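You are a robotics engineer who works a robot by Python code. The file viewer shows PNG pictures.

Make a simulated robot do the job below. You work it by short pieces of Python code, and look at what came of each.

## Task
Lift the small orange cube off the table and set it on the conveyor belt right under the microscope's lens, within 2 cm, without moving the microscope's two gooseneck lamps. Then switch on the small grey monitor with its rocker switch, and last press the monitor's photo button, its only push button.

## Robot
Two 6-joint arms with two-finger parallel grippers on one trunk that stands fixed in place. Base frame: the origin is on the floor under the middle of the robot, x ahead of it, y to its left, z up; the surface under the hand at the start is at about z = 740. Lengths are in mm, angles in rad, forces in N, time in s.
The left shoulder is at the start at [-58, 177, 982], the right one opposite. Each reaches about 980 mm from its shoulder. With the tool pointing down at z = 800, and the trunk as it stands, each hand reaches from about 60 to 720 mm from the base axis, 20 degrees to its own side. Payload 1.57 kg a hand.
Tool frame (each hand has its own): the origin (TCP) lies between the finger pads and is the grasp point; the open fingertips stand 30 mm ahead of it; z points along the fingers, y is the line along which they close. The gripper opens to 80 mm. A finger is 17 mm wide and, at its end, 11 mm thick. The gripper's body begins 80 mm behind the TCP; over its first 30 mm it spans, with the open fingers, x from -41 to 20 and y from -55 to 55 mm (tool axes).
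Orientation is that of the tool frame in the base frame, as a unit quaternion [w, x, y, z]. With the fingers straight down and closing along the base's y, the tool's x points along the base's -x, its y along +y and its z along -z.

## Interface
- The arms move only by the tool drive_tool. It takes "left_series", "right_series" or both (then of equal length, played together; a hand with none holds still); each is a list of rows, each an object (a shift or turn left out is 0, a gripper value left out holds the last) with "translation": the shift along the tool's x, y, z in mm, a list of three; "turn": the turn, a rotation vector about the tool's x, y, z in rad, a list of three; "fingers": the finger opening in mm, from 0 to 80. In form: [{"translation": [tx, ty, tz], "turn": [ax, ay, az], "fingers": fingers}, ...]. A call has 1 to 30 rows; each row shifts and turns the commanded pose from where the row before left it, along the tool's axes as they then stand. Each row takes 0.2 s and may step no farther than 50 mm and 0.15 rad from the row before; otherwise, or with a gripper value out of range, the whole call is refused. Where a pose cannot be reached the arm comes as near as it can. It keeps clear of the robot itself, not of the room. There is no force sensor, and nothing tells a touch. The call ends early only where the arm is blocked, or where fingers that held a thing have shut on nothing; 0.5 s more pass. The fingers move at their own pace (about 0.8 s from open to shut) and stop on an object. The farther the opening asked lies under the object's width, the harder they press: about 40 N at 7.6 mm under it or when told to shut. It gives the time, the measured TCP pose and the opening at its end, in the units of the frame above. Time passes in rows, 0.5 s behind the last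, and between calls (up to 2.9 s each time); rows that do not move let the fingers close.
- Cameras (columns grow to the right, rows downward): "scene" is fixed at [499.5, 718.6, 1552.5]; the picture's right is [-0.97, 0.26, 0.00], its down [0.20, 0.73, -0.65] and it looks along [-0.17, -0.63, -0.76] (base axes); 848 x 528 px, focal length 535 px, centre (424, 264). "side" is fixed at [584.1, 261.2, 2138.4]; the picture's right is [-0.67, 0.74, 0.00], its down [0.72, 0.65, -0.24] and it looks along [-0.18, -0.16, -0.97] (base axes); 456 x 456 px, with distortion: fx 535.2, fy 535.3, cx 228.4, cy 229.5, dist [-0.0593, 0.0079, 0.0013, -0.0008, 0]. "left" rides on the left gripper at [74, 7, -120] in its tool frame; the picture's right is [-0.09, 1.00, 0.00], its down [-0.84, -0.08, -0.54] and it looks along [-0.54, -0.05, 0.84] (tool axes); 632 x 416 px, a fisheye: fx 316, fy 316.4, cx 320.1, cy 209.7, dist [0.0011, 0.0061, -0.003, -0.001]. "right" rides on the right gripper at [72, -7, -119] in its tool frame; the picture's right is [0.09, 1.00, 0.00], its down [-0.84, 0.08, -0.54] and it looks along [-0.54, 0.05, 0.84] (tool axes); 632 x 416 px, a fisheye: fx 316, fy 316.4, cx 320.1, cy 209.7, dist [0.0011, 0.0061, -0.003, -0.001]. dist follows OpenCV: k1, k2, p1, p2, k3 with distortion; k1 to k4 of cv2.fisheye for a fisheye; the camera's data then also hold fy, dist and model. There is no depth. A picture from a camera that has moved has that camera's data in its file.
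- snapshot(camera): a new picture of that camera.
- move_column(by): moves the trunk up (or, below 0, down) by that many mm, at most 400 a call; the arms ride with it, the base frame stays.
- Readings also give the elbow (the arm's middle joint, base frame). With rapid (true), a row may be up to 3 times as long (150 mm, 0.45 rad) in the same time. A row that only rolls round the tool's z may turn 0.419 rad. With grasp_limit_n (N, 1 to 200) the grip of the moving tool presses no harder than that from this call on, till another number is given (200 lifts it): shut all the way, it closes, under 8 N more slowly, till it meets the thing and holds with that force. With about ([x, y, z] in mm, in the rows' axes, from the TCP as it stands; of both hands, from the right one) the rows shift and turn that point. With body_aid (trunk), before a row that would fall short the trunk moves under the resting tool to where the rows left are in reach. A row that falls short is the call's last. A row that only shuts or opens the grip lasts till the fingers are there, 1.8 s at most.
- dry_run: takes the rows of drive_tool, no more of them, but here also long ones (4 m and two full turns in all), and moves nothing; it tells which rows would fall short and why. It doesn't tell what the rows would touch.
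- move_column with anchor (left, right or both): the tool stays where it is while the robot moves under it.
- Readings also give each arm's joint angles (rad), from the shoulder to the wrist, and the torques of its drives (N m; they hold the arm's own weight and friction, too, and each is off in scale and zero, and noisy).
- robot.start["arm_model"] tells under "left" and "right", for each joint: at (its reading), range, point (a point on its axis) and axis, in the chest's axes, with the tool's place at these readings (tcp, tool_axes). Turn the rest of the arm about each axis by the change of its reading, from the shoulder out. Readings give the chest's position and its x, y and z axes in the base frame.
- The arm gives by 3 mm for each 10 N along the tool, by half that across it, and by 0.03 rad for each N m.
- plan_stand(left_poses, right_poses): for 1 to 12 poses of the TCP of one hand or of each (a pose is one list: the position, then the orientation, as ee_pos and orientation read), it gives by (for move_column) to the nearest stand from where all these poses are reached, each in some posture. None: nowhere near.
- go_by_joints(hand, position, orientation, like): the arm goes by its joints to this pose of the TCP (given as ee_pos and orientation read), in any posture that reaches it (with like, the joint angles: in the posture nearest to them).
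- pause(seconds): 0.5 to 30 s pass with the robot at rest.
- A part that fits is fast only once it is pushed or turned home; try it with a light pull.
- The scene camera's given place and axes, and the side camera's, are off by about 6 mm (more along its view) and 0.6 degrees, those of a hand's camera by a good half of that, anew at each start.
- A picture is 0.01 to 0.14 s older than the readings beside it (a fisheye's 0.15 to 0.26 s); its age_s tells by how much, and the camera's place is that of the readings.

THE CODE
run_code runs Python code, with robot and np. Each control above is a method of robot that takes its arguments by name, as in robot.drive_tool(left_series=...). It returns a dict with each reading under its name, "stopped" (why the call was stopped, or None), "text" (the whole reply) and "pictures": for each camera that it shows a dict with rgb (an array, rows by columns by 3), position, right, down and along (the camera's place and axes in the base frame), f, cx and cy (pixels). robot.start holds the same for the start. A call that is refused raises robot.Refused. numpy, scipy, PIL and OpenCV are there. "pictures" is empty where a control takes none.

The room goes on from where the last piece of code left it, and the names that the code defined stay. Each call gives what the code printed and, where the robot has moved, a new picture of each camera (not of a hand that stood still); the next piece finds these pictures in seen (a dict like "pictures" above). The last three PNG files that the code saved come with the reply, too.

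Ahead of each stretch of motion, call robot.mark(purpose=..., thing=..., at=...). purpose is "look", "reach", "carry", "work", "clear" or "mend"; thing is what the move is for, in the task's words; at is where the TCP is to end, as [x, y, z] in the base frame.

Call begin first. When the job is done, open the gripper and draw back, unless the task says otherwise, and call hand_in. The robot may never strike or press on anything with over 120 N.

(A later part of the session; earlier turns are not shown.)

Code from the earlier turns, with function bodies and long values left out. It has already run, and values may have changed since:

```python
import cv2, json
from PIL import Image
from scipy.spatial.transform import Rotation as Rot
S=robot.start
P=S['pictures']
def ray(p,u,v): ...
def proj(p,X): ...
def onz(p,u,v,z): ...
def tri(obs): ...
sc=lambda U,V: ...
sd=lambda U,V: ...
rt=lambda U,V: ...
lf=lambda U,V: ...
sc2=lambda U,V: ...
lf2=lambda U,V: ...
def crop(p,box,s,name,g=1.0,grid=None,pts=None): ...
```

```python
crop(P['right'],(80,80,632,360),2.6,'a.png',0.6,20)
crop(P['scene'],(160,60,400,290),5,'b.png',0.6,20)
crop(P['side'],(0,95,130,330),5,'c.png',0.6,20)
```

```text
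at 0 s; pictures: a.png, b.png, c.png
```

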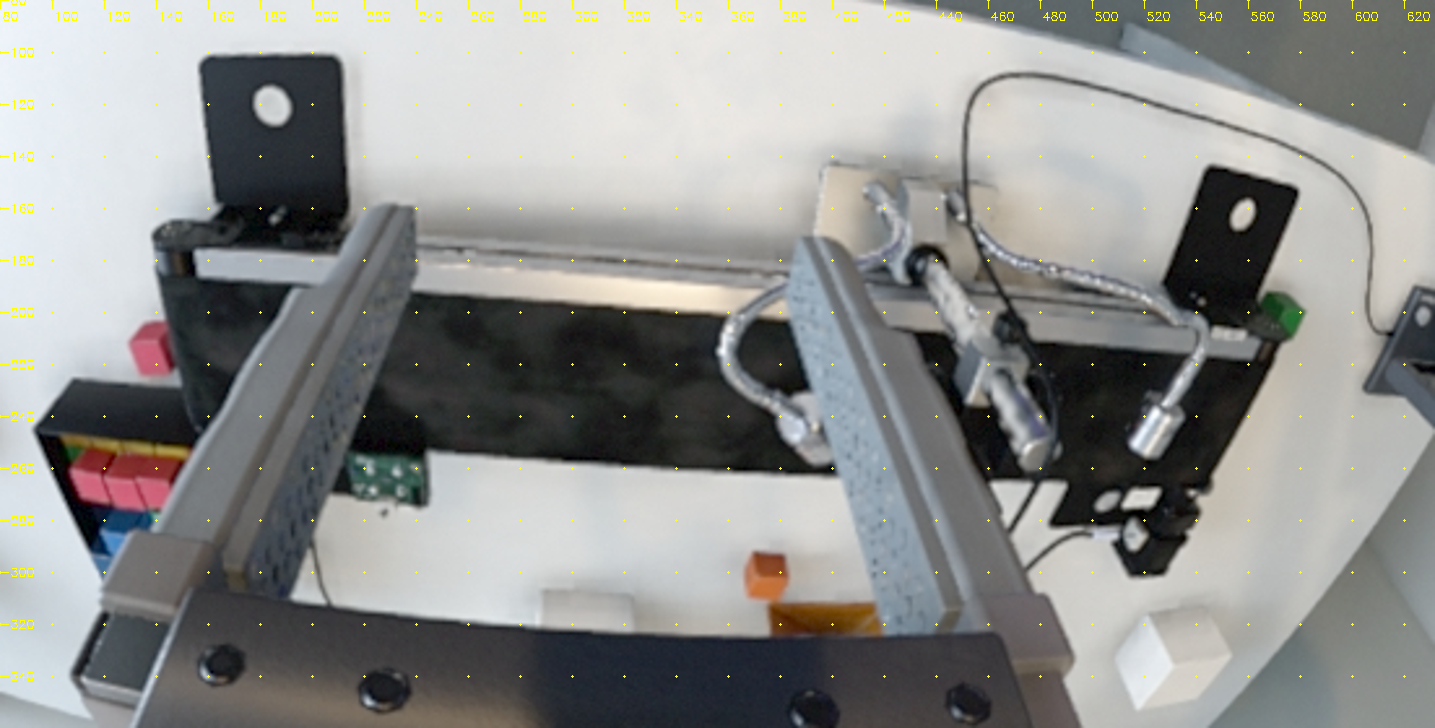

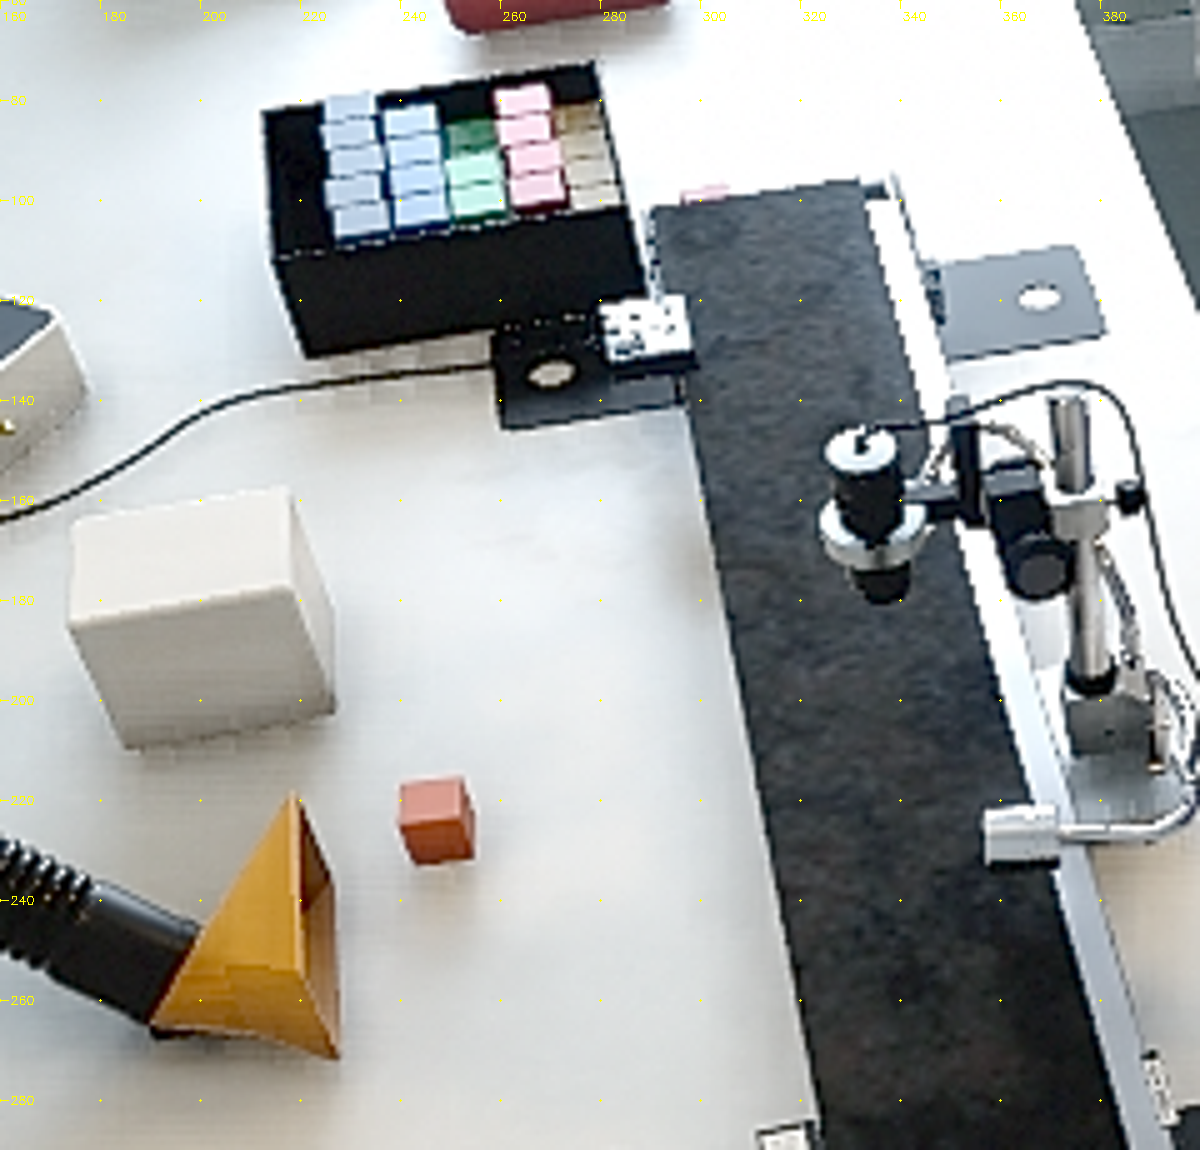

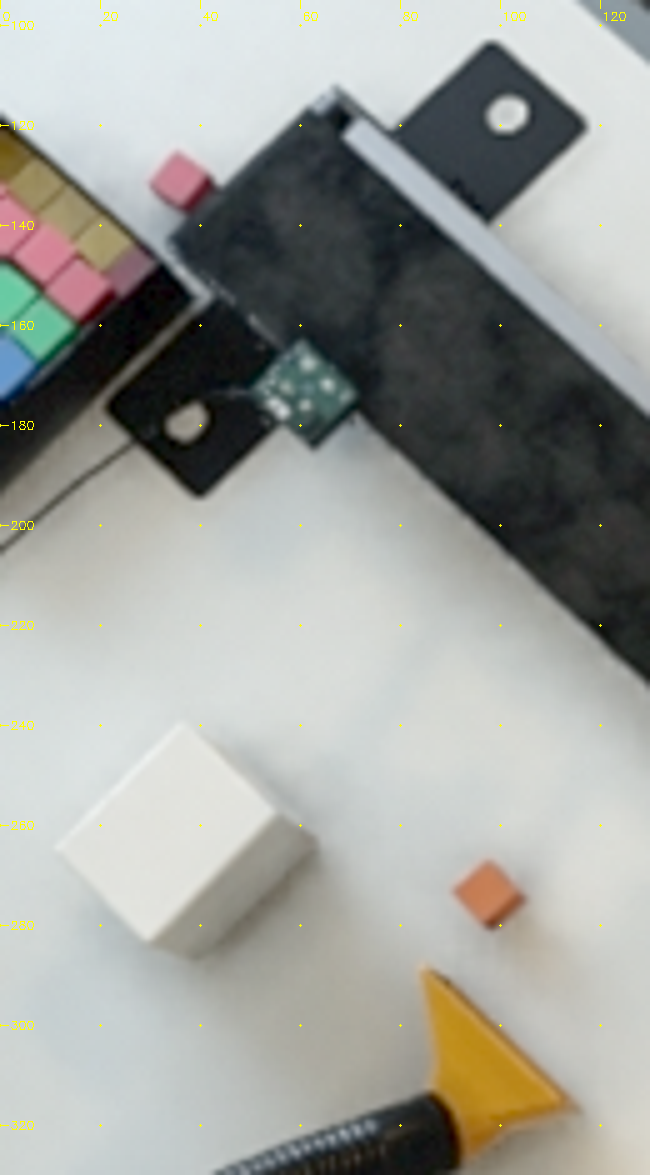

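```python
from scipy.optimize import least_squares
A=lambda U,V:('scene',130+U/3.5,140+V/3.5)
B=lambda U,V:('left',60+U/3.2,40+V/3.2)
C=lambda U,V:('side',U/3.2,90+V/3.2)
A2=lambda U,V:('right',80+U/2.6,80+V/2.6)
B2=lambda U,V:('scene',160+U/5,60+V/5)
C2=lambda U,V:('side',U/5,95+V/5)
def N(f,n): return lambda U,V:(n,)+f(U,V)[1:]
SC=N(sc,'scene');SD=N(sd,'side');RT=N(rt,'right');LF=N(lf,'left');SC2=N(sc2,'scene');LF2=N(lf2,'left')
F={
'holeL':[A(1041,545),B(418,271),C(819,529),A2(1243,214)],
'holeR':[B2(1039,297),C2(507,114),A2(272,105)],
'holeFR':[B2(552,373),C2(186,422)],
'cube':[B2(437,821),C2(489,894),A2(767,575),B(220,745)],
'green':[A(957,658),B(552,374),C(828,637),A2(1280,315)],
'button':[SC2(374,468),LF2(298,213),C(1026,780),A2(1423,315)],
'tcorner':[B(1266,57),C(1282,817)],
'w1a':[A(238,884),C(603,1016),B(760,872)],
'w1b':[A(243,1058),C(683,1095),B(882,870)],
'w1c':[A(68,927),C(537,1095)],
'w2a':[B2(288,487),C2(183,722),LF(460,930)],
'w2b':[B2(291,587),C2(279,811),LF(548,934)],
'w2c':[B2(69,622),C2(150,938)],
'w2d':[B2(75,522),C2(56,848)],
'scopetop':[('scene',332.1,150),('side',148.1,208.4),('left',55.3,254.2)],
'sknob':[('scene',386,159.5),('side',179.6,184),('left',44.6,191),RT(622,386)],
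'label':[A(655,531),C(633,680),A2(1141,496)],
'I':[SC2(438,679),LF2(558,204),C(1089,839)],
'O':[SC2(448,713),LF2(591,201),C(1100,847)],
'railR':[B2(877,201),C2(352,128),A2(197,263)],
'railL':[A(913,541),C(774,596),B(447,430),RT(1050,422)],
'nozR':[B2(294,792),C2(423,965)],
'monTR':[SC2(207,117),LF2(105,645),C(958,765)],
}
PIC=dict(P)
MOUNT={k:k for k in P}
ZC={'tcorner':(740,1.5),'holeL':(741.5,1.5),'holeR':(741.5,1.5),'holeFR':(741.5,1.5)}
def adj(p,q):
    R=np.stack([p['right'],p['down'],p['along']],1)
    R2=R@Rot.from_rotvec(q[3:6]).as_matrix()
    o=dict(p);o['position']=p['position']+R@q[:3];o['right'],o['down'],o['along']=R2.T
    return o
cams=['scene','side','left','right']
def bundle(verbose=True):
    global Q,X3
    names=list(F)
    X0=np.array([tri([(PIC[c],u,v) for c,u,v in F[n]])[0] for n in names])
    def res(x):
        q=dict(zip(cams,x[:24].reshape(4,6)));X=x[24:].reshape(-1,3)
        pp={k:adj(PIC[k],q[MOUNT[k]]) for k in PIC};r=[]
        for n,Xi in zip(names,X):
            for c,u,v in F[n]: r+=list((proj(pp[c],Xi)[0]-[u,v])/0.5)
        for n,Xi in zip(names,X):
            if n in ZC: r.append((Xi[2]-ZC[n][0])/ZC[n][1])
        for c in cams:
            s=1 if c in('scene','side') else 0.55
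            r+=list(q[c]/(s*np.array([3.5,3.5,6,.006,.006,.006])))
        return np.array(r)
    s=least_squares(res,np.r_[np.zeros(24),X0.ravel()],loss='soft_l1',f_scale=2,x_scale='jac')
    Q=dict(zip(cams,s.x[:24].reshape(4,6)));X3=dict(zip(names,s.x[24:].reshape(-1,3)))
    for c in cams: print(c,Q[c][:3],np.degrees(Q[c][3:]))
    if verbose:
      for n in names: print(n,X3[n].round(1),[round(float(np.linalg.norm(proj(adj(PIC[c],Q[MOUNT[c]]),X3[n])[0]-[u,v])),1) for c,u,v in F[n]])
bundle()
PA={k:adj(P[k],Q[k]) for k in P}
def T(*obs): return tri([(adj(PIC[c],Q[MOUNT[c]]),u,v) for c,u,v in obs])
def Z(o,z): return onz(adj(PIC[o[0]],Q[MOUNT[o[0]]]),o[1],o[2],z).round(1)
for z in (780,790,800):
    print('far edge',z,[Z(o,z) for o in (A(640,290),C(450,487),A2(700,468),B(200,628))])
    print('near edge',z,[Z(o,z) for o in (A(866,420),C(610,462),A2(600,307),B(130,487))])
```

```text
scene [-0.833  3.303  0.277] [ 0.059  0.075 -0.042]
side [-0.924 -0.729 -1.972] [-0.179 -0.056 -0.236]
left [-0.417  0.723  6.142] [ 0.033  0.226 -0.439]
right [ 0.45  -1.082 -8.293] [-0.111 -0.02   0.265]
holeL [334.6 130.1 741. ] [0.2, 0.1, 0.2, 0.1]
holeR [ 334.5 -460.5  741.9] [0.1, 0.0, 0.0]
holeFR [ 583.6 -459.8  741.5] [0.3, 0.3]
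cube [ 652.8 -141.4  752.4] [0.4, 0.3, 0.2, 0.7]
green [397.3 196.4 752.8] [0.3, 0.4, 0.2, 0.2]
button [377.3 388.6 755.2] [0.3, 0.3, 0.4, 0.5]
tcorner [258.2 564.1 740.4] [0.2, 0.3]
w1a [732.5 264.5 803.3] [1.0, 1.0, 0.5]
w1b [730.7 346.  806.5] [0.2, 0.3, 0.5]
w1c [803.6 267.  805.1] [0.1, 0.2]
w2a [ 695.3 -303.1  811.7] [0.7, 0.5, 1.5]
w2b [ 693.6 -234.2  811.4] [0.1, 0.1, 0.1]
w2c [ 783.  -234.7  811.6] [0.2, 0.2]
w2d [ 784.4 -305.6  808.9] [0.1, 0.1]
scopetop [ 455. -117.  923.] [0.4, 0.3, 0.6]
sknob [ 354.8 -115.7  881.3] [0.5, 0.7, 0.3, 0.7]
label [532.8 106.9 790.4] [0.5, 0.5, 0.2]
I [378.1 456.8 758.4] [0.1, 0.2, 0.4]
O [377.9 466.5 757.2] [0.1, 0.2, 0.2]
railR [ 406.7 -494.   789.3] [0.4, 0.1, 0.2]
railL [406.6 145.3 787.8] [0.4, 0.4, 0.4, 0.3]
nozR [ 699.7 -128.7  792.2] [0.0, 0.0]
monTR [416.7 335.7 896.5] [1.0, 0.1, 2.9]
far edge 780 [array([518.9, -80.2, 780. ]), array([ 518.2, -110.6,  780. ]), array([ 526.7, -211.5,  780. ]), array([525. , -77.5, 780. ])]
near edge 780 [array([412.7,  51.4, 780. ]), array([414.9, -28.9, 780. ]), array([ 421.9, -278.2,  780. ]), array([419.6, -82.9, 780. ])]
far edge 790 [array([518.6, -69.8, 790. ]), array([ 518.6, -107.9,  790. ]), array([ 517.9, -213.6,  790. ]), array([517.9, -67.7, 790. ])]
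near edge 790 [array([413.8,  60.1, 790. ]), array([416.2, -26.7, 790. ]), array([ 416. , -278.4,  790. ]), array([414.8, -73. , 790. ])]
far edge 800 [array([518.4, -59.4, 800. ]), array([ 519.1, -105.1,  800. ]), array([ 509. , -215.6,  800. ]), array([510.8, -57.9, 800. ])]
near edge 800 [array([414.9,  68.8, 800. ]), array([417.4, -24.6, 800. ]), array([ 410. , -278.6,  800. ]), array([410.1, -63.1, 800. ])]
at 0 s; pictures: none, as the robot has not moved
```

```python
def circ(c,r,n=24): 
    t=np.linspace(0,2*np.pi,n,endpoint=False);return np.stack([c[0]+r*np.cos(t),c[1]+r*np.sin(t),np.full(n,c[2])],1)
pts=np.vstack([circ([455,-117,923],14),circ([455,-117,890],21),circ([455,-117,878],21),circ([455,-117,852],11)])
crop(PA['scene'],(310,125,380,195),12,'a.png',0.5,10,pts)
crop(PA['left'],(35,205,105,270),12,'b.png',0.5,10,pts)
print('lampL',T(SC(577,546),SD(657,528),RT(877,566),LF(700,452)))
print('lampL tip',T(('scene',357,226.5),('side',195.5,247),RT(858,595),LF(708,490)))
print('lampL root',T(('scene',371,226.5),('side',205.5,242),RT(893,530),LF(685,410)))
print('lampR',T(('side',138.8,198.5),RT(265,570)))
print('lampR root',T(('side',138.8,192.5),RT(245,550)))
print('focus knob',T(('scene',367.7,174.5),('left',65.5,209)))
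print('nozL',T(B2(296,972),C2(558,1100)),T(B2(339,1057),C2(578,1110)))
print('noz base',T(B2(175,975),C2(452,1125)))
print('hose',T(('scene',60,210),('side',20,360)),T(('scene',120,222),('side',50,337)),T(('scene',160,238),('side',70,326)))
ims=[]
for k,(u,v) in {'scene':(247,224),'side':(98,274),'left':(129,273),'right':(375,301)}.items():
    crop(P[k],(u-14,v-14,u+14,v+14),18,'t.png',0.8,5);ims.append(np.array(Image.open('t.png')))
import os;os.remove('t.png')
Image.fromarray(np.vstack([np.hstack(ims[:2]),np.hstack(ims[2:])])).save('c.png')
```

```text
lampL (array([427.8,  25.2, 850. ]), [0.8, 1.4, 1.5, 0.6])
lampL tip (array([440.2,  20.8, 850.4]), [1.8, 4.0, 1.3, 2.1])
lampL root (array([414.6,  25.8, 848.2]), [1.4, 2.0, 1.6, 0.6])
lampR (array([ 444.4, -177.4,  843.6]), [0.9, 0.9])
lampR root (array([ 433.6, -186.6,  849.1]), [0.8, 0.8])
focus knob (array([396.6, -89.4, 873.7]), [0.9, 0.9])
nozL (array([700.9, -29.9, 791.1]), [0.0, 0.0]) (array([700.4, -30. , 739.7]), [1.5, 1.5])
noz base (array([751.1, -65.7, 766. ]), [2.3, 2.3])
hose (array([912.7, -78. , 920.3]), [12.9, 12.9]) (array([839.5, -79.8, 870.2]), [11.0, 11.0]) (array([794.6, -79.2, 815. ]), [7.3, 7.3])
at 0 s; pictures: a.png, b.png, c.png
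```

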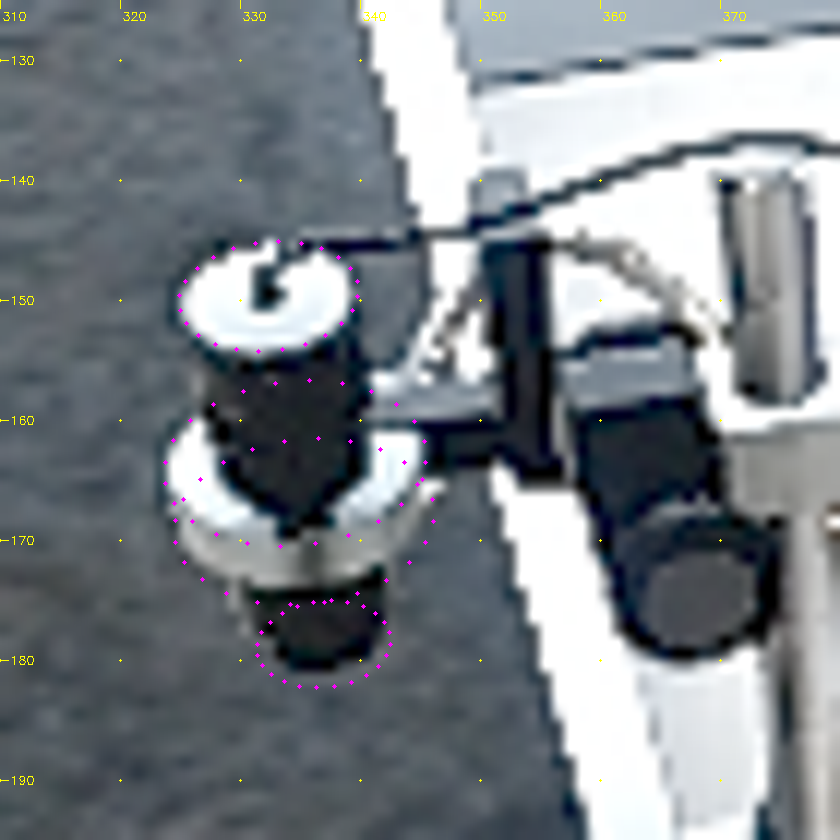

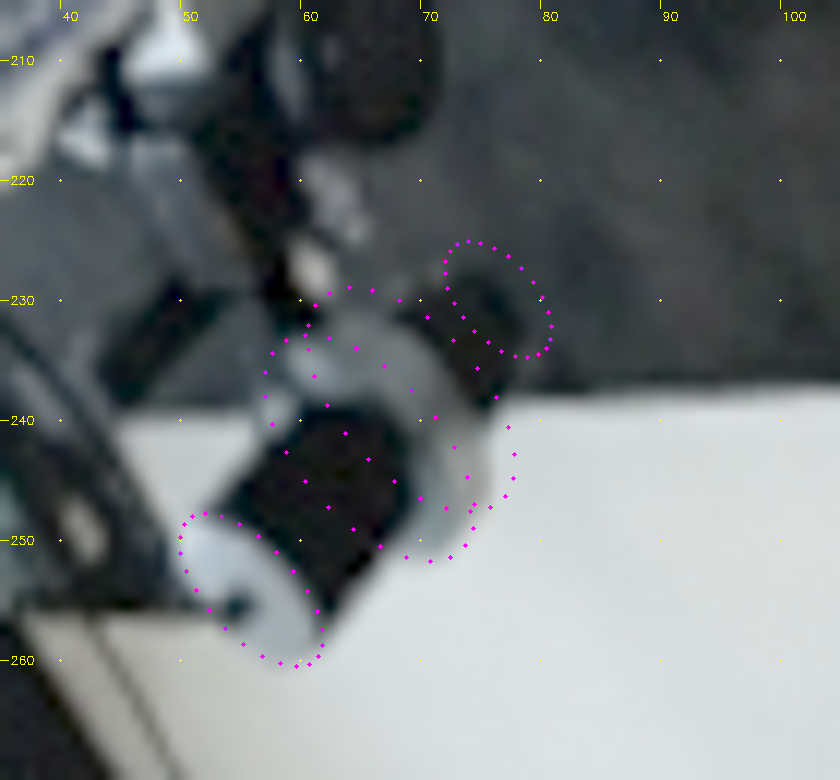

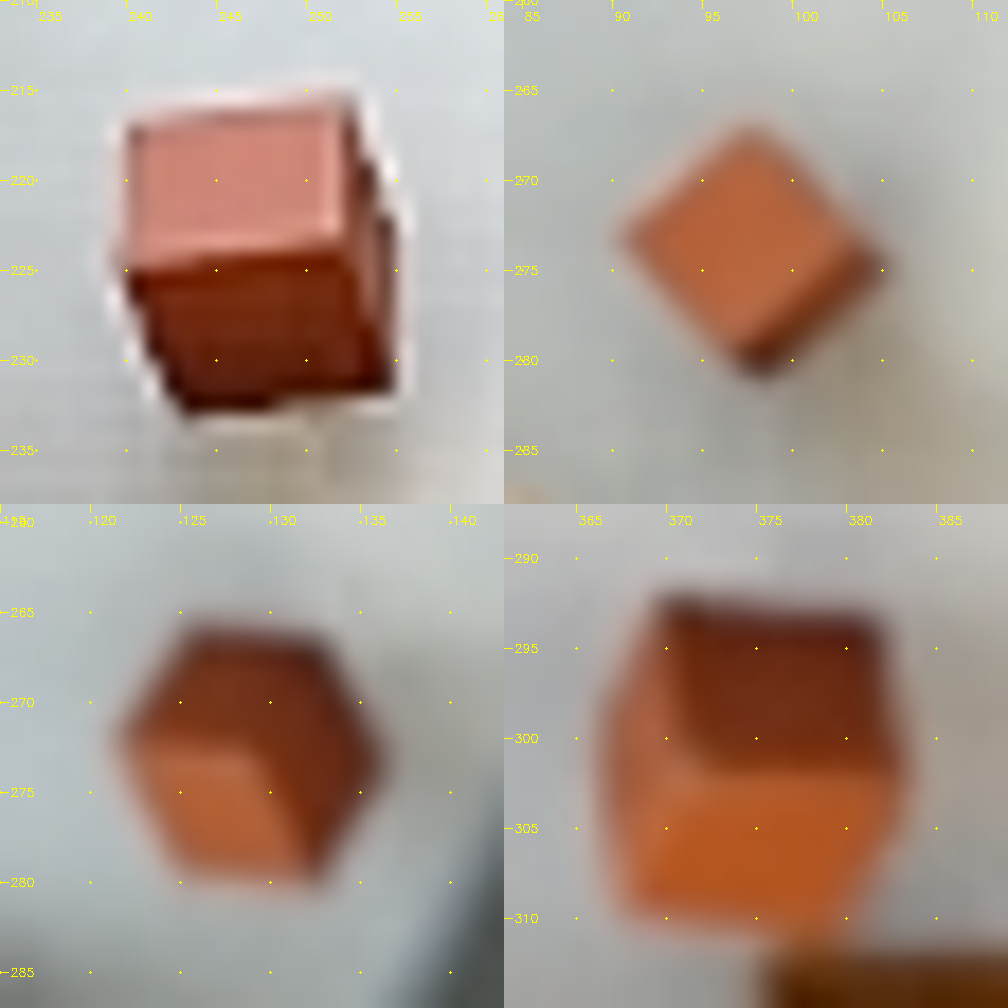

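```python
for c,L in (('scene',[(240,217),(252.7,215.4),(252.4,223.7),(239.7,225)]),('side',[(90.3,273.2),(97.7,266.5),(103.5,272.7),(96.5,279.3)]),('right',[(367.3,309.8),(371.5,301.8),(383.4,302),(379.5,311)])):
    q=np.array([Z((c,u,v),765) for u,v in L]);print(c,q.mean(0));
    for i in range(4):
        d=q[(i+1)%4]-q[i];print('   ',q[i],np.linalg.norm(d).round(1),np.degrees(np.arctan2(d[1],d[0])).round(1))
crop(P['scene'],(470,0,780,310),3.5,'a.png',0.6,20)
crop(P['side'],(80,0,230,130),6,'b.png',0.6,20)
crop(P['side'],(320,0,456,310),3.5,'c.png',0.6,20)
```

```text
scene [ 651.95 -139.    765.  ]
    [ 664.  -152.1  765. ] 26.0 175.8
    [ 638.1 -150.2  765. ] 24.9 85.4
    [ 640.1 -125.4  765. ] 25.7 -6.5
    [ 665.6 -128.3  765. ] 23.9 -93.8
side [ 652.625 -141.025  765.   ]
    [ 665.  -153.4  765. ] 25.5 176.4
    [ 639.6 -151.8  765. ] 22.9 87.2
    [ 640.7 -128.9  765. ] 24.5 -2.6
    [ 665.2 -130.   765. ] 23.4 -90.5
right [ 652.625 -141.875  765.   ]
    [ 663.7 -155.3  765. ] 23.7 172.0
    [ 640.2 -152.   765. ] 22.7 90.5
    [ 640.  -129.3  765. ] 26.6 -3.4
    [ 666.6 -130.9  765. ] 24.6 -96.8
at 0 s; pictures: a.png, b.png, c.png
```

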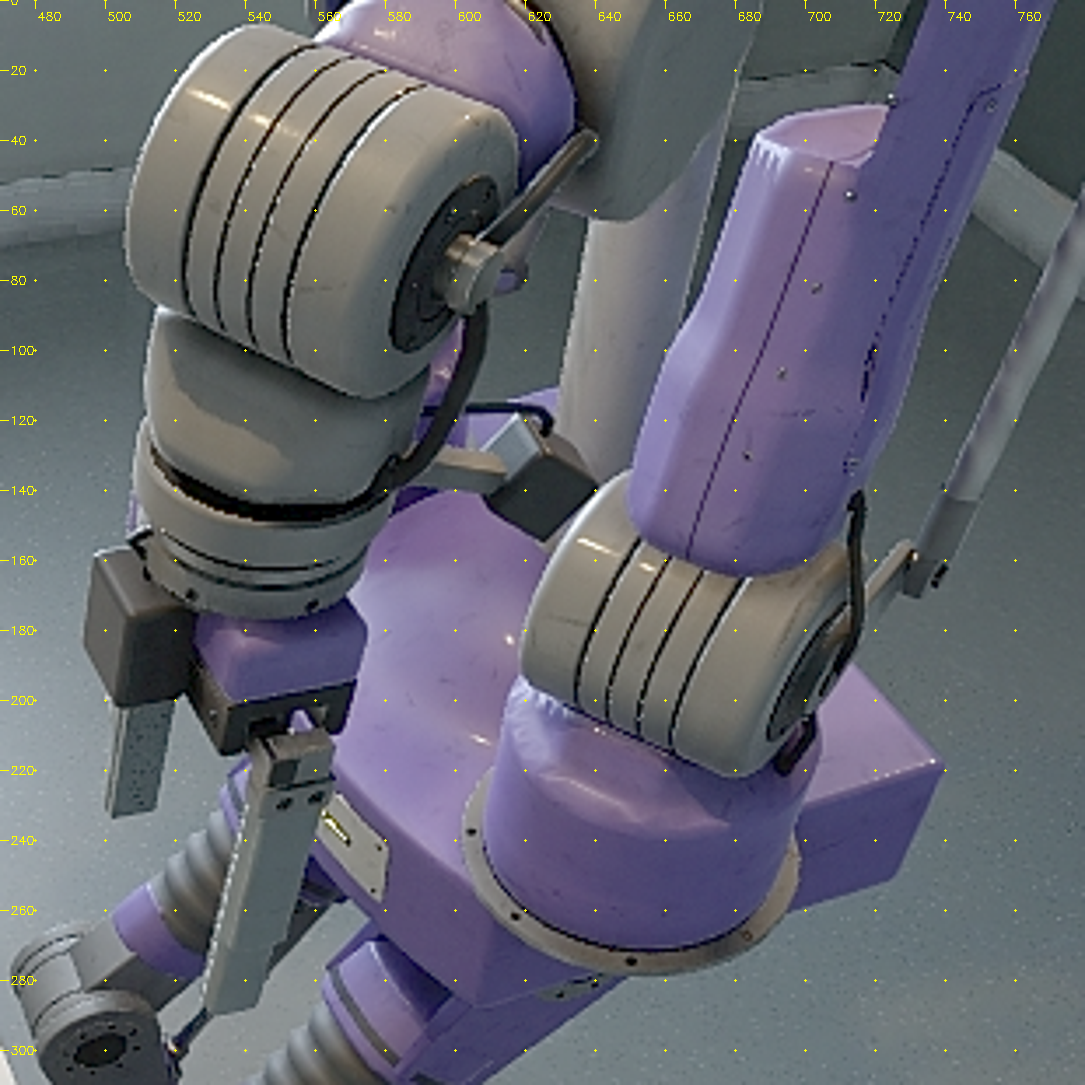

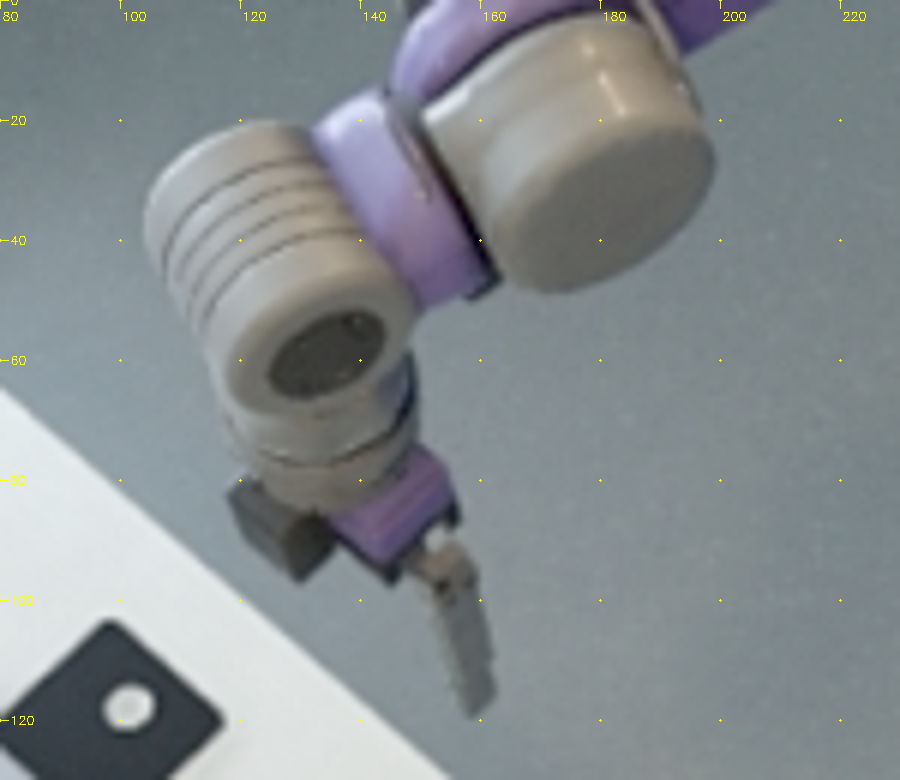

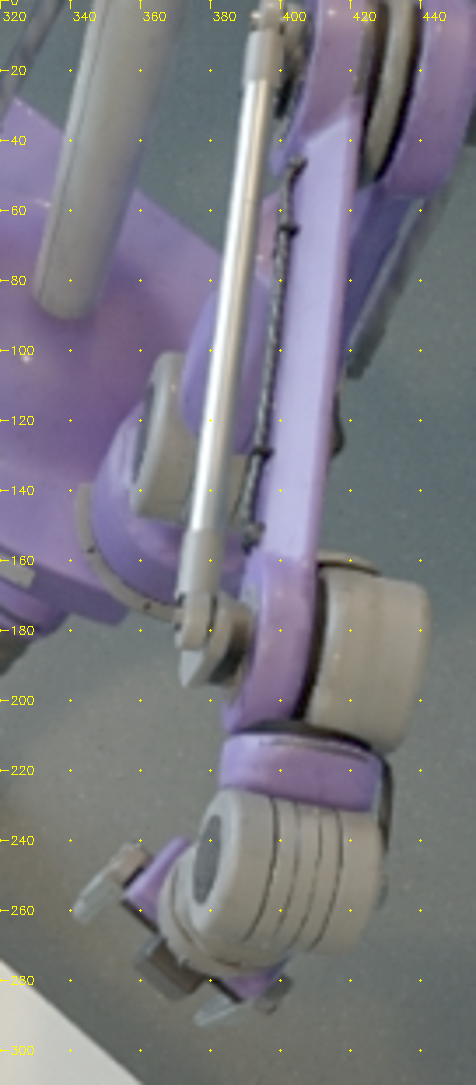

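```python
def q2R(q): return Rot.from_quat([q[1],q[2],q[3],q[0]]).as_matrix()
def R2q(R): x=Rot.from_matrix(R).as_quat();return [x[3],x[0],x[1],x[2]]
def ori(az,th,cam_top):
    az,th=np.radians([az,th]);h=np.array([np.cos(az),np.sin(az),0]);up=np.array([0,0,1.])
    z=-(h*np.sin(th)+up*np.cos(th));x=-h*np.cos(th)+up*np.sin(th)
    if not cam_top:x=-x
    return np.stack([x,np.cross(z,x),z],1)
def rows_from(p0,R0,poses):
    rows=[];p=np.array(p0,float);R=R0
    for it in poses:
        p1,R1=np.array(it[0],float),it[1]
        r={'translation':(R.T@(p1-p)).tolist(),'turn':Rot.from_matrix(R.T@R1).as_rotvec().tolist()}
        if len(it)>2 and it[2] is not None:r['fingers']=float(it[2])
        rows.append(r);p,R=p1,R1
    return rows
cube=np.array([652.5,-141.2,752.5]);goal=np.array([455,-117,802.5])
p0=np.array(S['left_ee_pos']);R0=q2R(S['left_orientation'])
for top in (True,False):
    Rg=ori(87,42,top);Rp=ori(50,42,top)
    pg=cube-24*Rg[:,2];pp=goal-24*Rp[:,2]
    print(top,robot.plan_stand(left_poses=[list(pg)+R2q(Rg),list(pg-70*Rg[:,2])+R2q(Rg),list(pp)+R2q(Rp)])['text'])
    print(robot.dry_run(left_series=rows_from(p0,R0,[(pg-70*Rg[:,2],Rg),(pg,Rg),(pg+[0,0,65],Rg),(pp+[50,50,12],Rp),(pp,Rp)]))['text'])
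```

```text
True by: None
every row is in reach
False by: None
every row is in reach
at 0 s; pictures: scene, side
```

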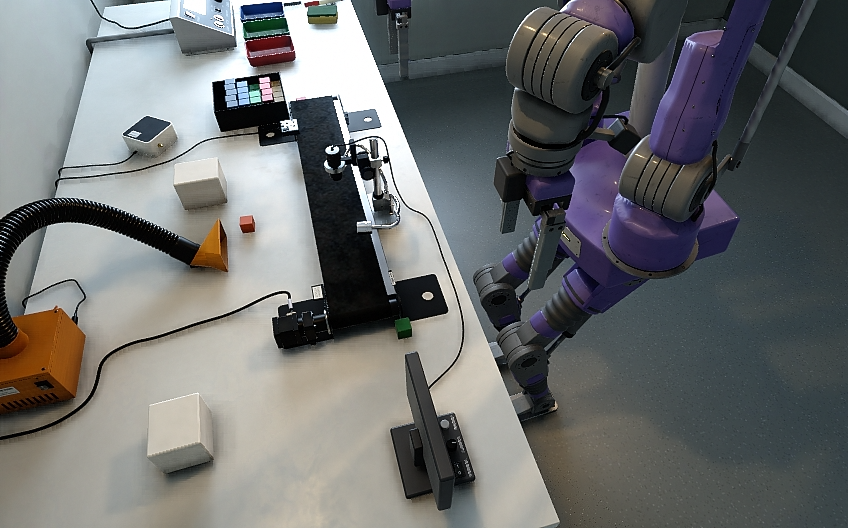

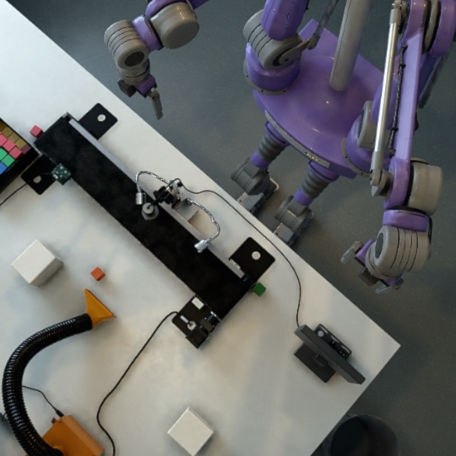

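```python
CH=np.array(S['chest axes']).T;CP=np.array(S['chest position'])
def ik(p,R,side=1,CH=CH,CP=CP):
    pc=CH.T@(p-CP);Rc=CH.T@R
    w=pc-220*Rc[:,2];s=np.array([30,176.6*side,0]);d=w-s
    j1=np.arctan2(d[1],d[0]);r=np.hypot(d[0],d[1])-99.8;h=d[2];L=np.hypot(r,h)
    er=np.array([np.cos(j1),np.sin(j1),0]);et=np.array([-np.sin(j1),np.cos(j1),0]);ez=np.array([0,0,1.])
    a=np.arctan2(r,h)
    j2=a-np.arccos(np.clip((343.2**2+L*L-317**2)/(2*343.2*L),-1,1));j4=a+np.arccos(np.clip((317**2+L*L-343.2**2)/(2*317*L),-1,1))
    z=Rc[:,2];j6=np.arccos(z@er);j5=np.arctan2(-z@et,-z@ez)
    ax=np.cos(j5)*et-np.sin(j5)*ez
    j7=np.arctan2(np.cross(ax,Rc[:,1])@(-z),ax@Rc[:,1])
    el=s+343.2*(np.sin(j2)*er+np.cos(j2)*ez);dr=w-99.8*er
    W=lambda v:CH@v+CP
    return dict(j=np.array([j1,j2,j4,j5,j6,j7]),L=L,elbow=W(el),drum=W(dr),wrist=W(w),ax=CH@ax,er=CH@er,et=CH@et)
print(ik(p0,R0))
for top in (True,False):
    Rg=ori(87,42,top);Rp=ori(50,42,top)
    pg=cube-24*Rg[:,2];pp=goal-24*Rp[:,2]
    for p,R in ((pg,Rg),(pg-70*Rg[:,2],Rg),(pg+[0,0,65],Rg),(pp,Rp)):
        k=ik(p,R);print(top,p,k['j'],round(k['L']),k['drum'],robot.plan_stand(left_poses=[list(p)+R2q(R)])['text'])
```

```text
{'j': array([ 0.546, -0.238,  1.386,  0.08 ,  1.441, -0.551]), 'L': np.float64(454.43928668274737), 'elbow': array([ -76.361,  135.701, 1322.005]), 'drum': array([ 195.63 ,  297.563, 1339.564]), 'wrist': array([ 279.948,  349.4  , 1326.789]), 'ax': array([-0.524,  0.852, -0.001]), 'er': array([ 0.845,  0.519, -0.128]), 'et': array([-0.514,  0.855,  0.078])}
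True [ 653.34  -125.163  770.335] [-0.214  1.225  1.749  0.711  1.352  1.593] 638 [564.597  43.029 948.438] by: None
True [655.792 -78.388 822.356] [-0.152  1.106  1.703  0.72   1.393  1.546] 631 [ 565.938   83.734 1000.625] by: None
True [ 653.34  -125.163  835.335] [-0.217  1.123  1.647  0.71   1.35   1.596] 638 [ 564.657   43.307 1013.427] by: None
True [ 465.323 -104.698  820.335] [-0.271  0.815  2.031  0.626  1.737  1.154] 542 [464.859  34.802 998.231] by: 0.0
False [ 653.34  -125.163  770.335] [-0.214  1.225  1.749  0.711  1.352 -1.548] 638 [564.597  43.029 948.438] by: None
False [655.792 -78.388 822.356] [-0.152  1.106  1.703  0.72   1.393 -1.596] 631 [ 565.938   83.734 1000.625] by: None
False [ 653.34  -125.163  835.335] [-0.217  1.123  1.647  0.71   1.35  -1.546] 638 [ 564.657   43.307 1013.427] by: None
False [ 465.323 -104.698  820.335] [-0.271  0.815  2.031  0.626  1.737 -1.987] 542 [464.859  34.802 998.231] by: 0.0
at 0 s; pictures: scene, side
```

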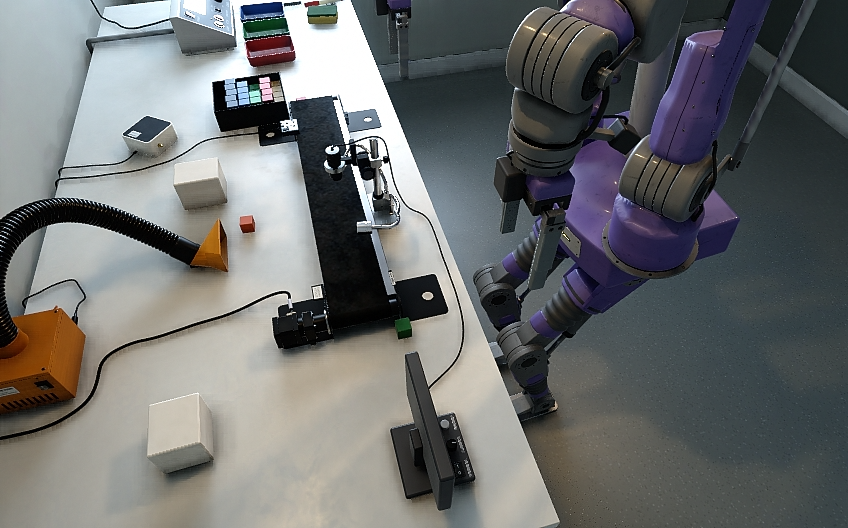

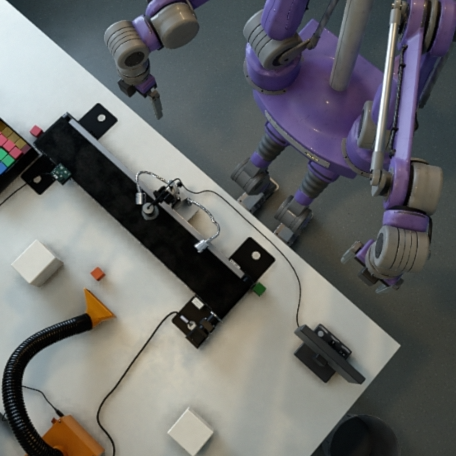

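```python
Rg=ori(87,42,False);pg=cube-24*Rg[:,2]
for dx in (0,3,6,10,15,20,30):
    print(dx,round(ik(pg+[dx,0,0],Rg)['L']),robot.dry_run(left_series=rows_from(p0,R0,[(pg-70*Rg[:,2],Rg),(pg+[dx,0,0],Rg)]))['text'])
for dx in (-5,-10,-20,-30):
    print(dx,robot.plan_stand(left_poses=[list(pg+[dx,0,0])+R2q(Rg)])['text'])
pr=np.array(S['right_ee_pos']);Rr=q2R(S['right_orientation'])
Rg2=ori(-93,42,True);pg2=cube-24*Rg2[:,2]
print(ik(pg2,Rg2,-1)['L'],robot.plan_stand(right_poses=[list(pg2)+R2q(Rg2)])['text'])
```

```text
0 638 every row is in reach
3 641 every row is in reach
6 644 every row is in reach
10 648 every row is in reach
15 652 every row is in reach
20 657 every row is in reach
30 667 left hand would fall short: row 2 (row 2: joint 2 at its end (1 is at the shoulder); short by 9.0 mm and 0.0 rad; the last pose is in reach with the trunk moved by 50.0 mm; with body_aid the robot looks for a place from which the rows are in reach)
-5 by: None
-10 by: None
-20 by: 0.0
-30 by: 0.0
615.7061148291134 by: 0.0
at 0 s; pictures: scene, side
```

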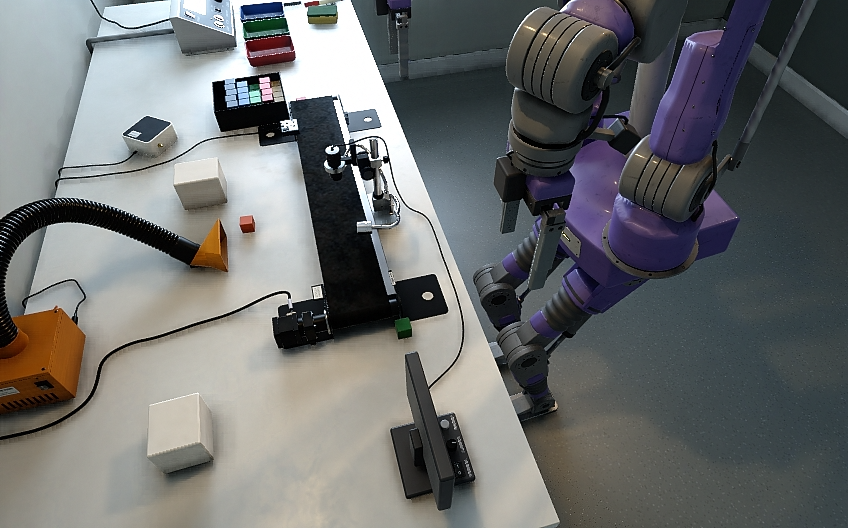

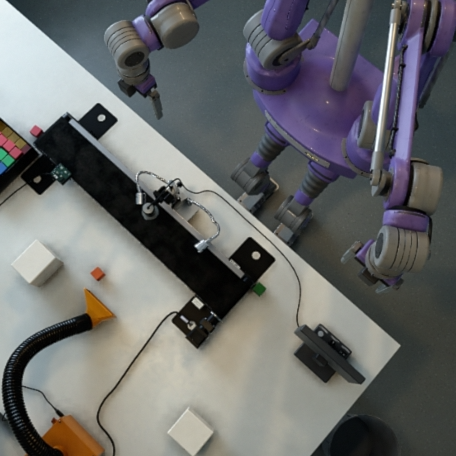

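```python
from scipy.spatial import cKDTree
def boxp(lo,hi,st=4):
    g=[np.linspace(a,b,max(2,int(np.ceil((b-a)/st))+1)) for a,b in zip(lo,hi)]
    G=np.stack(np.meshgrid(*g,indexing='ij'),-1).reshape(-1,3)
    m=((np.isclose(G,lo))|(np.isclose(G,hi))).sum(1)
    return G[m>=1]
def cylp(a,b,r,st=4,caps=True):
    a=np.array(a,float);b=np.array(b,float);d=b-a;L=np.linalg.norm(d);d/=L
    u=np.cross(d,[0.3,0.5,0.81]);u/=np.linalg.norm(u);v=np.cross(d,u);out=[]
    def ring(c,r):
        t=np.linspace(0,2*np.pi,max(6,int(2*np.pi*r/st)),endpoint=False);return c+r*(np.outer(np.cos(t),u)+np.outer(np.sin(t),v))
    for s in np.linspace(0,L,max(2,int(L/st)+1)): out.append(ring(a+s*d,r))
    if caps:
        for rr in np.arange(1,r,st): out+= [ring(a,rr),ring(b,rr)]
    return np.vstack(out)
def hand(p,R,gap,st=4):
    g=gap/2
    Rc=np.array([[-0.09,1,0],[-0.84,-0.08,-0.54],[-0.54,-0.05,0.84]]).T
    t={'finger':np.vstack([boxp([-8.5,g,-20],[8.5,g+11,30],st),boxp([-8.5,-g-11,-20],[8.5,-g,30],st),boxp([-9,g,-80],[9,g+15,-20],st),boxp([-9,-g-15,-80],[9,-g,-20],st)]),
       'body':np.vstack([boxp([-20,-44,-110],[20,44,-80],st),boxp([-41,-16,-115],[-20,16,-80],st),cylp([0,0,-110],[0,0,-190],36,st)]),
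       'cam':boxp([-16,-16,-26],[16,16,2],st)@Rc.T+[74,7,-120]}
    o={k:v@R.T+p for k,v in t.items()}
    k=ik(p,R)
    o['wrist']=np.vstack([cylp(k['wrist']-42*k['ax'],k['wrist']+42*k['ax'],42,st*1.5),cylp(k['wrist']-55*k['ax'],k['wrist']+55*k['ax'],10,st*1.5),cylp(k['wrist'],k['wrist']-65*k['er'],42,st*1.5)])
    o['arm']=np.vstack([cylp(k['drum']-45*k['et'],k['drum']+60*k['et'],42,st*1.5),cylp(k['drum'],k['elbow'],35,st*2)])
    return o
H=hand(p0,R0,80,9);allp=np.vstack(list(H.values()))
def overlay(p,box,s,name,pts,g=0.7):
    crop(p,box,s,name,g);a=np.array(Image.open(name))
    for u,v in proj(p,pts):
        U,V=int((u-box[0])*s),int((v-box[1])*s)
        if 0<=U<a.shape[1]-1 and 0<=V<a.shape[0]-1:a[V:V+2,U:U+2]=(255,255,0)
    Image.fromarray(a).save(name)
overlay(PA['scene'],(470,0,700,310),3.2,'a.png',allp)
overlay(PA['side'],(320,0,456,310),3.2,'b.png',allp)
OB={'scope':np.vstack([cylp([455,-117,855],[455,-117,935],14),cylp([455,-117,878],[455,-117,893],22),boxp([360,-132,862],[435,-102,895]),boxp([408,-125,880],[422,-109,938]),cylp([375,-117,760],[375,-117,945],10),cylp([397,-147,874],[397,-87,874],15)]),
'lampL':np.vstack([cylp([412,26,848],[444,21,850],13),cylp([430,10,840],[430,42,840],17),cylp([412,26,848],[370,20,845],6),cylp([370,20,845],[345,-40,825],6)]),
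'lampR':np.vstack([cylp([432,-188,850],[457,-166,838],13),cylp([443,-172,825],[443,-172,840],19)]),
'noz':np.vstack([boxp([699,-130,740],[712,-29,793]),boxp([712,-120,740],[750,-40,790]),cylp([750,-79,770],[840,-79,870],22),cylp([840,-79,870],[912,-79,920],22)]),
'w2':boxp([693,-306,740],[785,-233,812]),'w1':boxp([730,264,740],[805,348,807]),
'belt':boxp([392,-520,740],[520,180,790]),'motor':np.vstack([boxp([520,90,740],[548,125,795]),boxp([520,125,740],[612,190,800])]),
'table':boxp([500,-250,739],[800,200,740],3),
'mon':boxp([403,333,775],[428,520,900])}
KD={k:cKDTree(v) for k,v in OB.items()}
def clear(p,R,gap,th=45):
    H=hand(p,R,gap);out={}
    for hk,hp in H.items():
        for ok,kd in KD.items():
            d=kd.query(hp,distance_upper_bound=th)[0].min()
            if d<th:out[hk+'/'+ok]=round(float(d))
    return out
for top in (True,False):
  for th in (40,45):
    Rg=ori(87,th,top);print(top,th,'pick',clear(cube-24*Rg[:,2],Rg,45))
    for az in (65,55,45,35):
        Rp=ori(az,th,top);print('   ',az,ik(goal-24*Rp[:,2],Rp)['j'][4].round(2),clear(goal-24*Rp[:,2],Rp,40))
```

```text
True 40 pick {'finger/noz': 7, 'finger/table': 3, 'body/noz': 26}
    65 1.57 {'finger/scope': 20, 'finger/lampR': 34, 'finger/belt': 2, 'body/scope': 30, 'body/lampL': 36, 'cam/scope': 26}
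    55 1.67 {'finger/scope': 20, 'finger/lampR': 31, 'finger/belt': 2, 'body/scope': 30, 'body/lampL': 44, 'cam/scope': 26}
    45 1.76 {'finger/scope': 20, 'finger/lampR': 28, 'finger/belt': 3, 'body/scope': 30, 'cam/scope': 26}
    35 1.85 {'finger/scope': 20, 'finger/lampR': 24, 'finger/belt': 2, 'body/scope': 30, 'cam/scope': 26}
True 45 pick {'finger/noz': 7, 'finger/table': 2, 'body/noz': 19}
    65 1.61 {'finger/scope': 23, 'finger/lampL': 44, 'finger/lampR': 34, 'finger/belt': 2, 'body/scope': 37, 'body/lampL': 29, 'cam/scope': 30}
    55 1.72 {'finger/scope': 23, 'finger/lampR': 31, 'finger/belt': 2, 'body/scope': 37, 'body/lampL': 40, 'cam/scope': 30}
    45 1.82 {'finger/scope': 23, 'finger/lampR': 28, 'finger/belt': 2, 'body/scope': 37, 'cam/scope': 30}
    35 1.91 {'finger/scope': 23, 'finger/lampR': 24, 'finger/belt': 2, 'body/scope': 37, 'cam/scope': 30}
False 40 pick {'finger/noz': 7, 'finger/table': 3, 'body/noz': 26, 'cam/noz': 41}
    65 1.57 {'finger/scope': 20, 'finger/lampR': 34, 'finger/belt': 2, 'body/scope': 21, 'body/lampL': 36}
    55 1.67 {'finger/scope': 20, 'finger/lampR': 31, 'finger/belt': 2, 'body/scope': 21, 'body/lampL': 44}
    45 1.76 {'finger/scope': 20, 'finger/lampR': 28, 'finger/belt': 3, 'body/scope': 21}
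    35 1.85 {'finger/scope': 20, 'finger/lampR': 24, 'finger/belt': 2, 'body/scope': 21}
False 45 pick {'finger/noz': 7, 'finger/table': 2, 'body/noz': 19, 'cam/noz': 42, 'cam/table': 45}
    65 1.61 {'finger/scope': 23, 'finger/lampL': 44, 'finger/lampR': 34, 'finger/belt': 2, 'body/scope': 26, 'body/lampL': 29, 'cam/belt': 45}
    55 1.72 {'finger/scope': 23, 'finger/lampR': 31, 'finger/belt': 2, 'body/scope': 26, 'body/lampL': 40}
    45 1.82 {'finger/scope': 23, 'finger/lampR': 28, 'finger/belt': 2, 'body/scope': 26}
    35 1.91 {'finger/scope': 23, 'finger/lampR': 24, 'finger/belt': 2, 'body/scope': 26}
at 0 s; pictures: a.png, b.png
```

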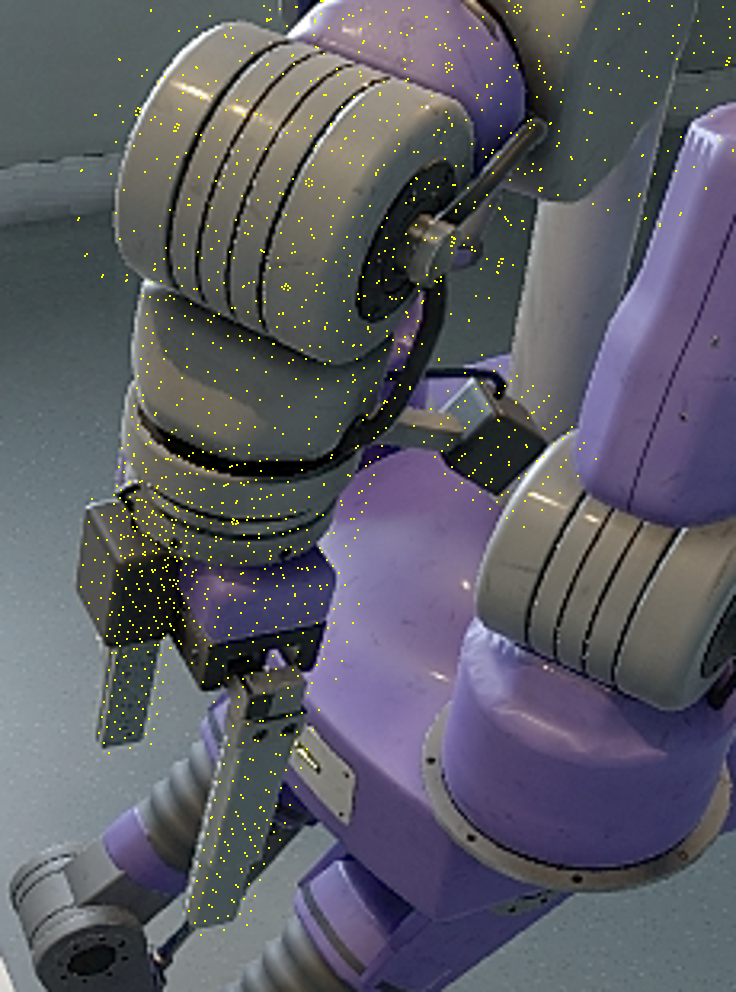

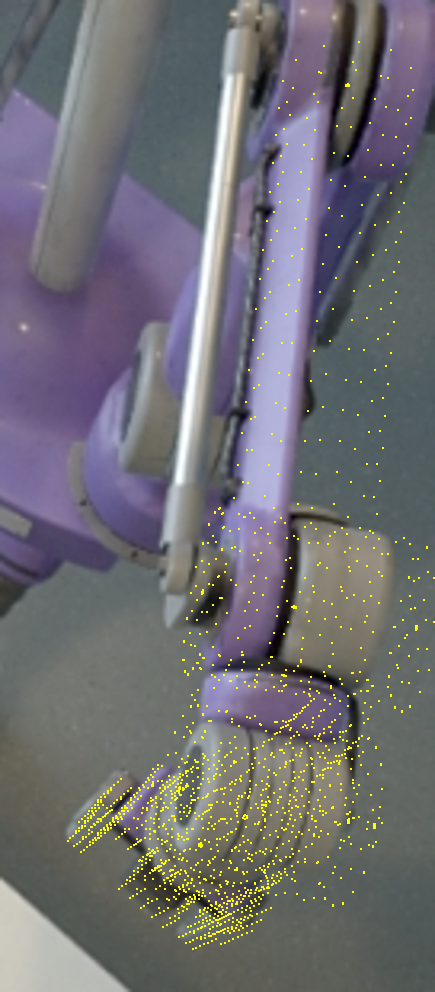

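```python
from scipy.spatial.transform import Slerp
from math import comb
def bez(cp,s):
    n=len(cp)-1;s=np.atleast_1d(s)
    return sum(comb(n,i)*np.outer((1-s)**(n-i)*s**i,np.array(c,float)) for i,c in enumerate(cp))
def prof(n,a=0.25,b=0.3):
    t=(np.arange(n)+.5)/n;v=np.minimum(1,np.minimum(t/a,(1-t)/b));v=np.sin(v*np.pi/2);return np.cumsum(v)/v.sum()
def path(cp,Ra,Rb,n,g=(None,None),rs=(0,1),gs=(0,1),a=0.25,b=0.3):
    ss=np.linspace(0,1,400);pts=bez(cp,ss);L=np.r_[0,np.cumsum(np.linalg.norm(np.diff(pts,axis=0),axis=1))]
    sl=Slerp([0,1],Rot.from_matrix([Ra,Rb]));out=[]
    for f in prof(n,a,b):
        p=bez(cp,np.interp(f*L[-1],L,ss))[0];fr=np.clip((f-rs[0])/(rs[1]-rs[0]),0,1)
        gg=None if g[1] is None else (g[1] if f>=gs[0] else None)
        out.append((p,sl(fr).as_matrix(),gg))
    return out
def check(poses,gap,th=35):
    rows=rows_from(CMD[0],CMD[1],poses)
    for r,(p,R,g) in zip(rows,poses):
        gap=g if g is not None else gap
        k=ik(p,R)
        print(p.round(0),round(np.linalg.norm(r['translation'])),round(np.linalg.norm(r['turn']),3),round(k['L']),k['j'][3:].round(2),clear(p,R,gap,th))
    print(robot.dry_run(left_series=rows)['text'])
def go(poses,**kw):
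    global CMD,last
    last=robot.drive_tool(left_series=rows_from(CMD[0],CMD[1],poses),**kw)
    CMD=(np.array(poses[-1][0],float),poses[-1][1])
    print(last['text'])
    print('stopped',last['stopped'],'err',np.array(last['left_ee_pos'])-CMD[0],Rot.from_matrix(q2R(last['left_orientation'])@CMD[1].T).as_rotvec())
    return last
CMD=(p0,R0)
Rg=ori(88,42,False);pg=cube-24*Rg[:,2]+[0,-2,1.5]
pre=pg+[0,32,52]
tr=path([p0,[520,230,1080],pre+[-10,80,130],pre],R0,Rg,24,g=(80,42),gs=(0.4,1),rs=(0,0.95))
check(tr,80)
```

```text
[ 284.  347. 1106.] 5 0.012 456 [ 0.08  1.44 -0.55] {}
[ 296.  341. 1105.] 14 0.036 459 [ 0.1   1.43 -0.57] {}
[ 315.  331. 1102.] 21 0.058 464 [ 0.12  1.42 -0.59] {}
[ 339.  317. 1098.] 28 0.075 470 [ 0.15  1.41 -0.61] {}
[ 365.  299. 1092.] 33 0.088 477 [ 0.18  1.4  -0.65] {}
[ 393.  279. 1085.] 35 0.094 484 [ 0.22  1.38 -0.69] {}
[ 420.  257. 1076.] 35 0.095 491 [ 0.25  1.37 -0.73] {}
[ 445.  235. 1067.] 35 0.095 498 [ 0.29  1.36 -0.78] {}
[ 469.  211. 1056.] 35 0.095 505 [ 0.33  1.35 -0.83] {}
[ 492.  187. 1045.] 35 0.095 512 [ 0.36  1.34 -0.89] {}
[ 514.  162. 1032.] 35 0.095 519 [ 0.4   1.33 -0.95] {}
[ 534.  137. 1018.] 35 0.095 528 [ 0.44  1.33 -1.01] {}
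[ 554.  111. 1003.] 35 0.095 537 [ 0.47  1.32 -1.07] {}
[571.  85. 988.] 35 0.095 546 [ 0.51  1.32 -1.13] {}
[588.  59. 970.] 35 0.095 556 [ 0.55  1.32 -1.2 ] {}
[603.  33. 952.] 35 0.095 568 [ 0.58  1.33 -1.27] {}
[617.   7. 932.] 35 0.095 579 [ 0.61  1.33 -1.34] {}
[628. -18. 911.] 35 0.094 592 [ 0.65  1.34 -1.41] {}
[638. -41. 890.] 33 0.088 604 [ 0.68  1.36 -1.47] {}
[645. -61. 869.] 29 0.079 615 [ 0.7   1.37 -1.53] {}
[649. -76. 851.] 24 0.064 623 [ 0.72  1.38 -1.58] {}
[652. -87. 836.] 18 0.0 626 [ 0.72  1.37 -1.57] {'finger/noz': 22}
[653. -93. 827.] 11 0.0 628 [ 0.72  1.37 -1.57] {'finger/noz': 16}
[653. -95. 824.] 4 0.0 629 [ 0.72  1.37 -1.56] {'finger/noz': 15}
every row is in reach
at 0 s; pictures: scene, side
```

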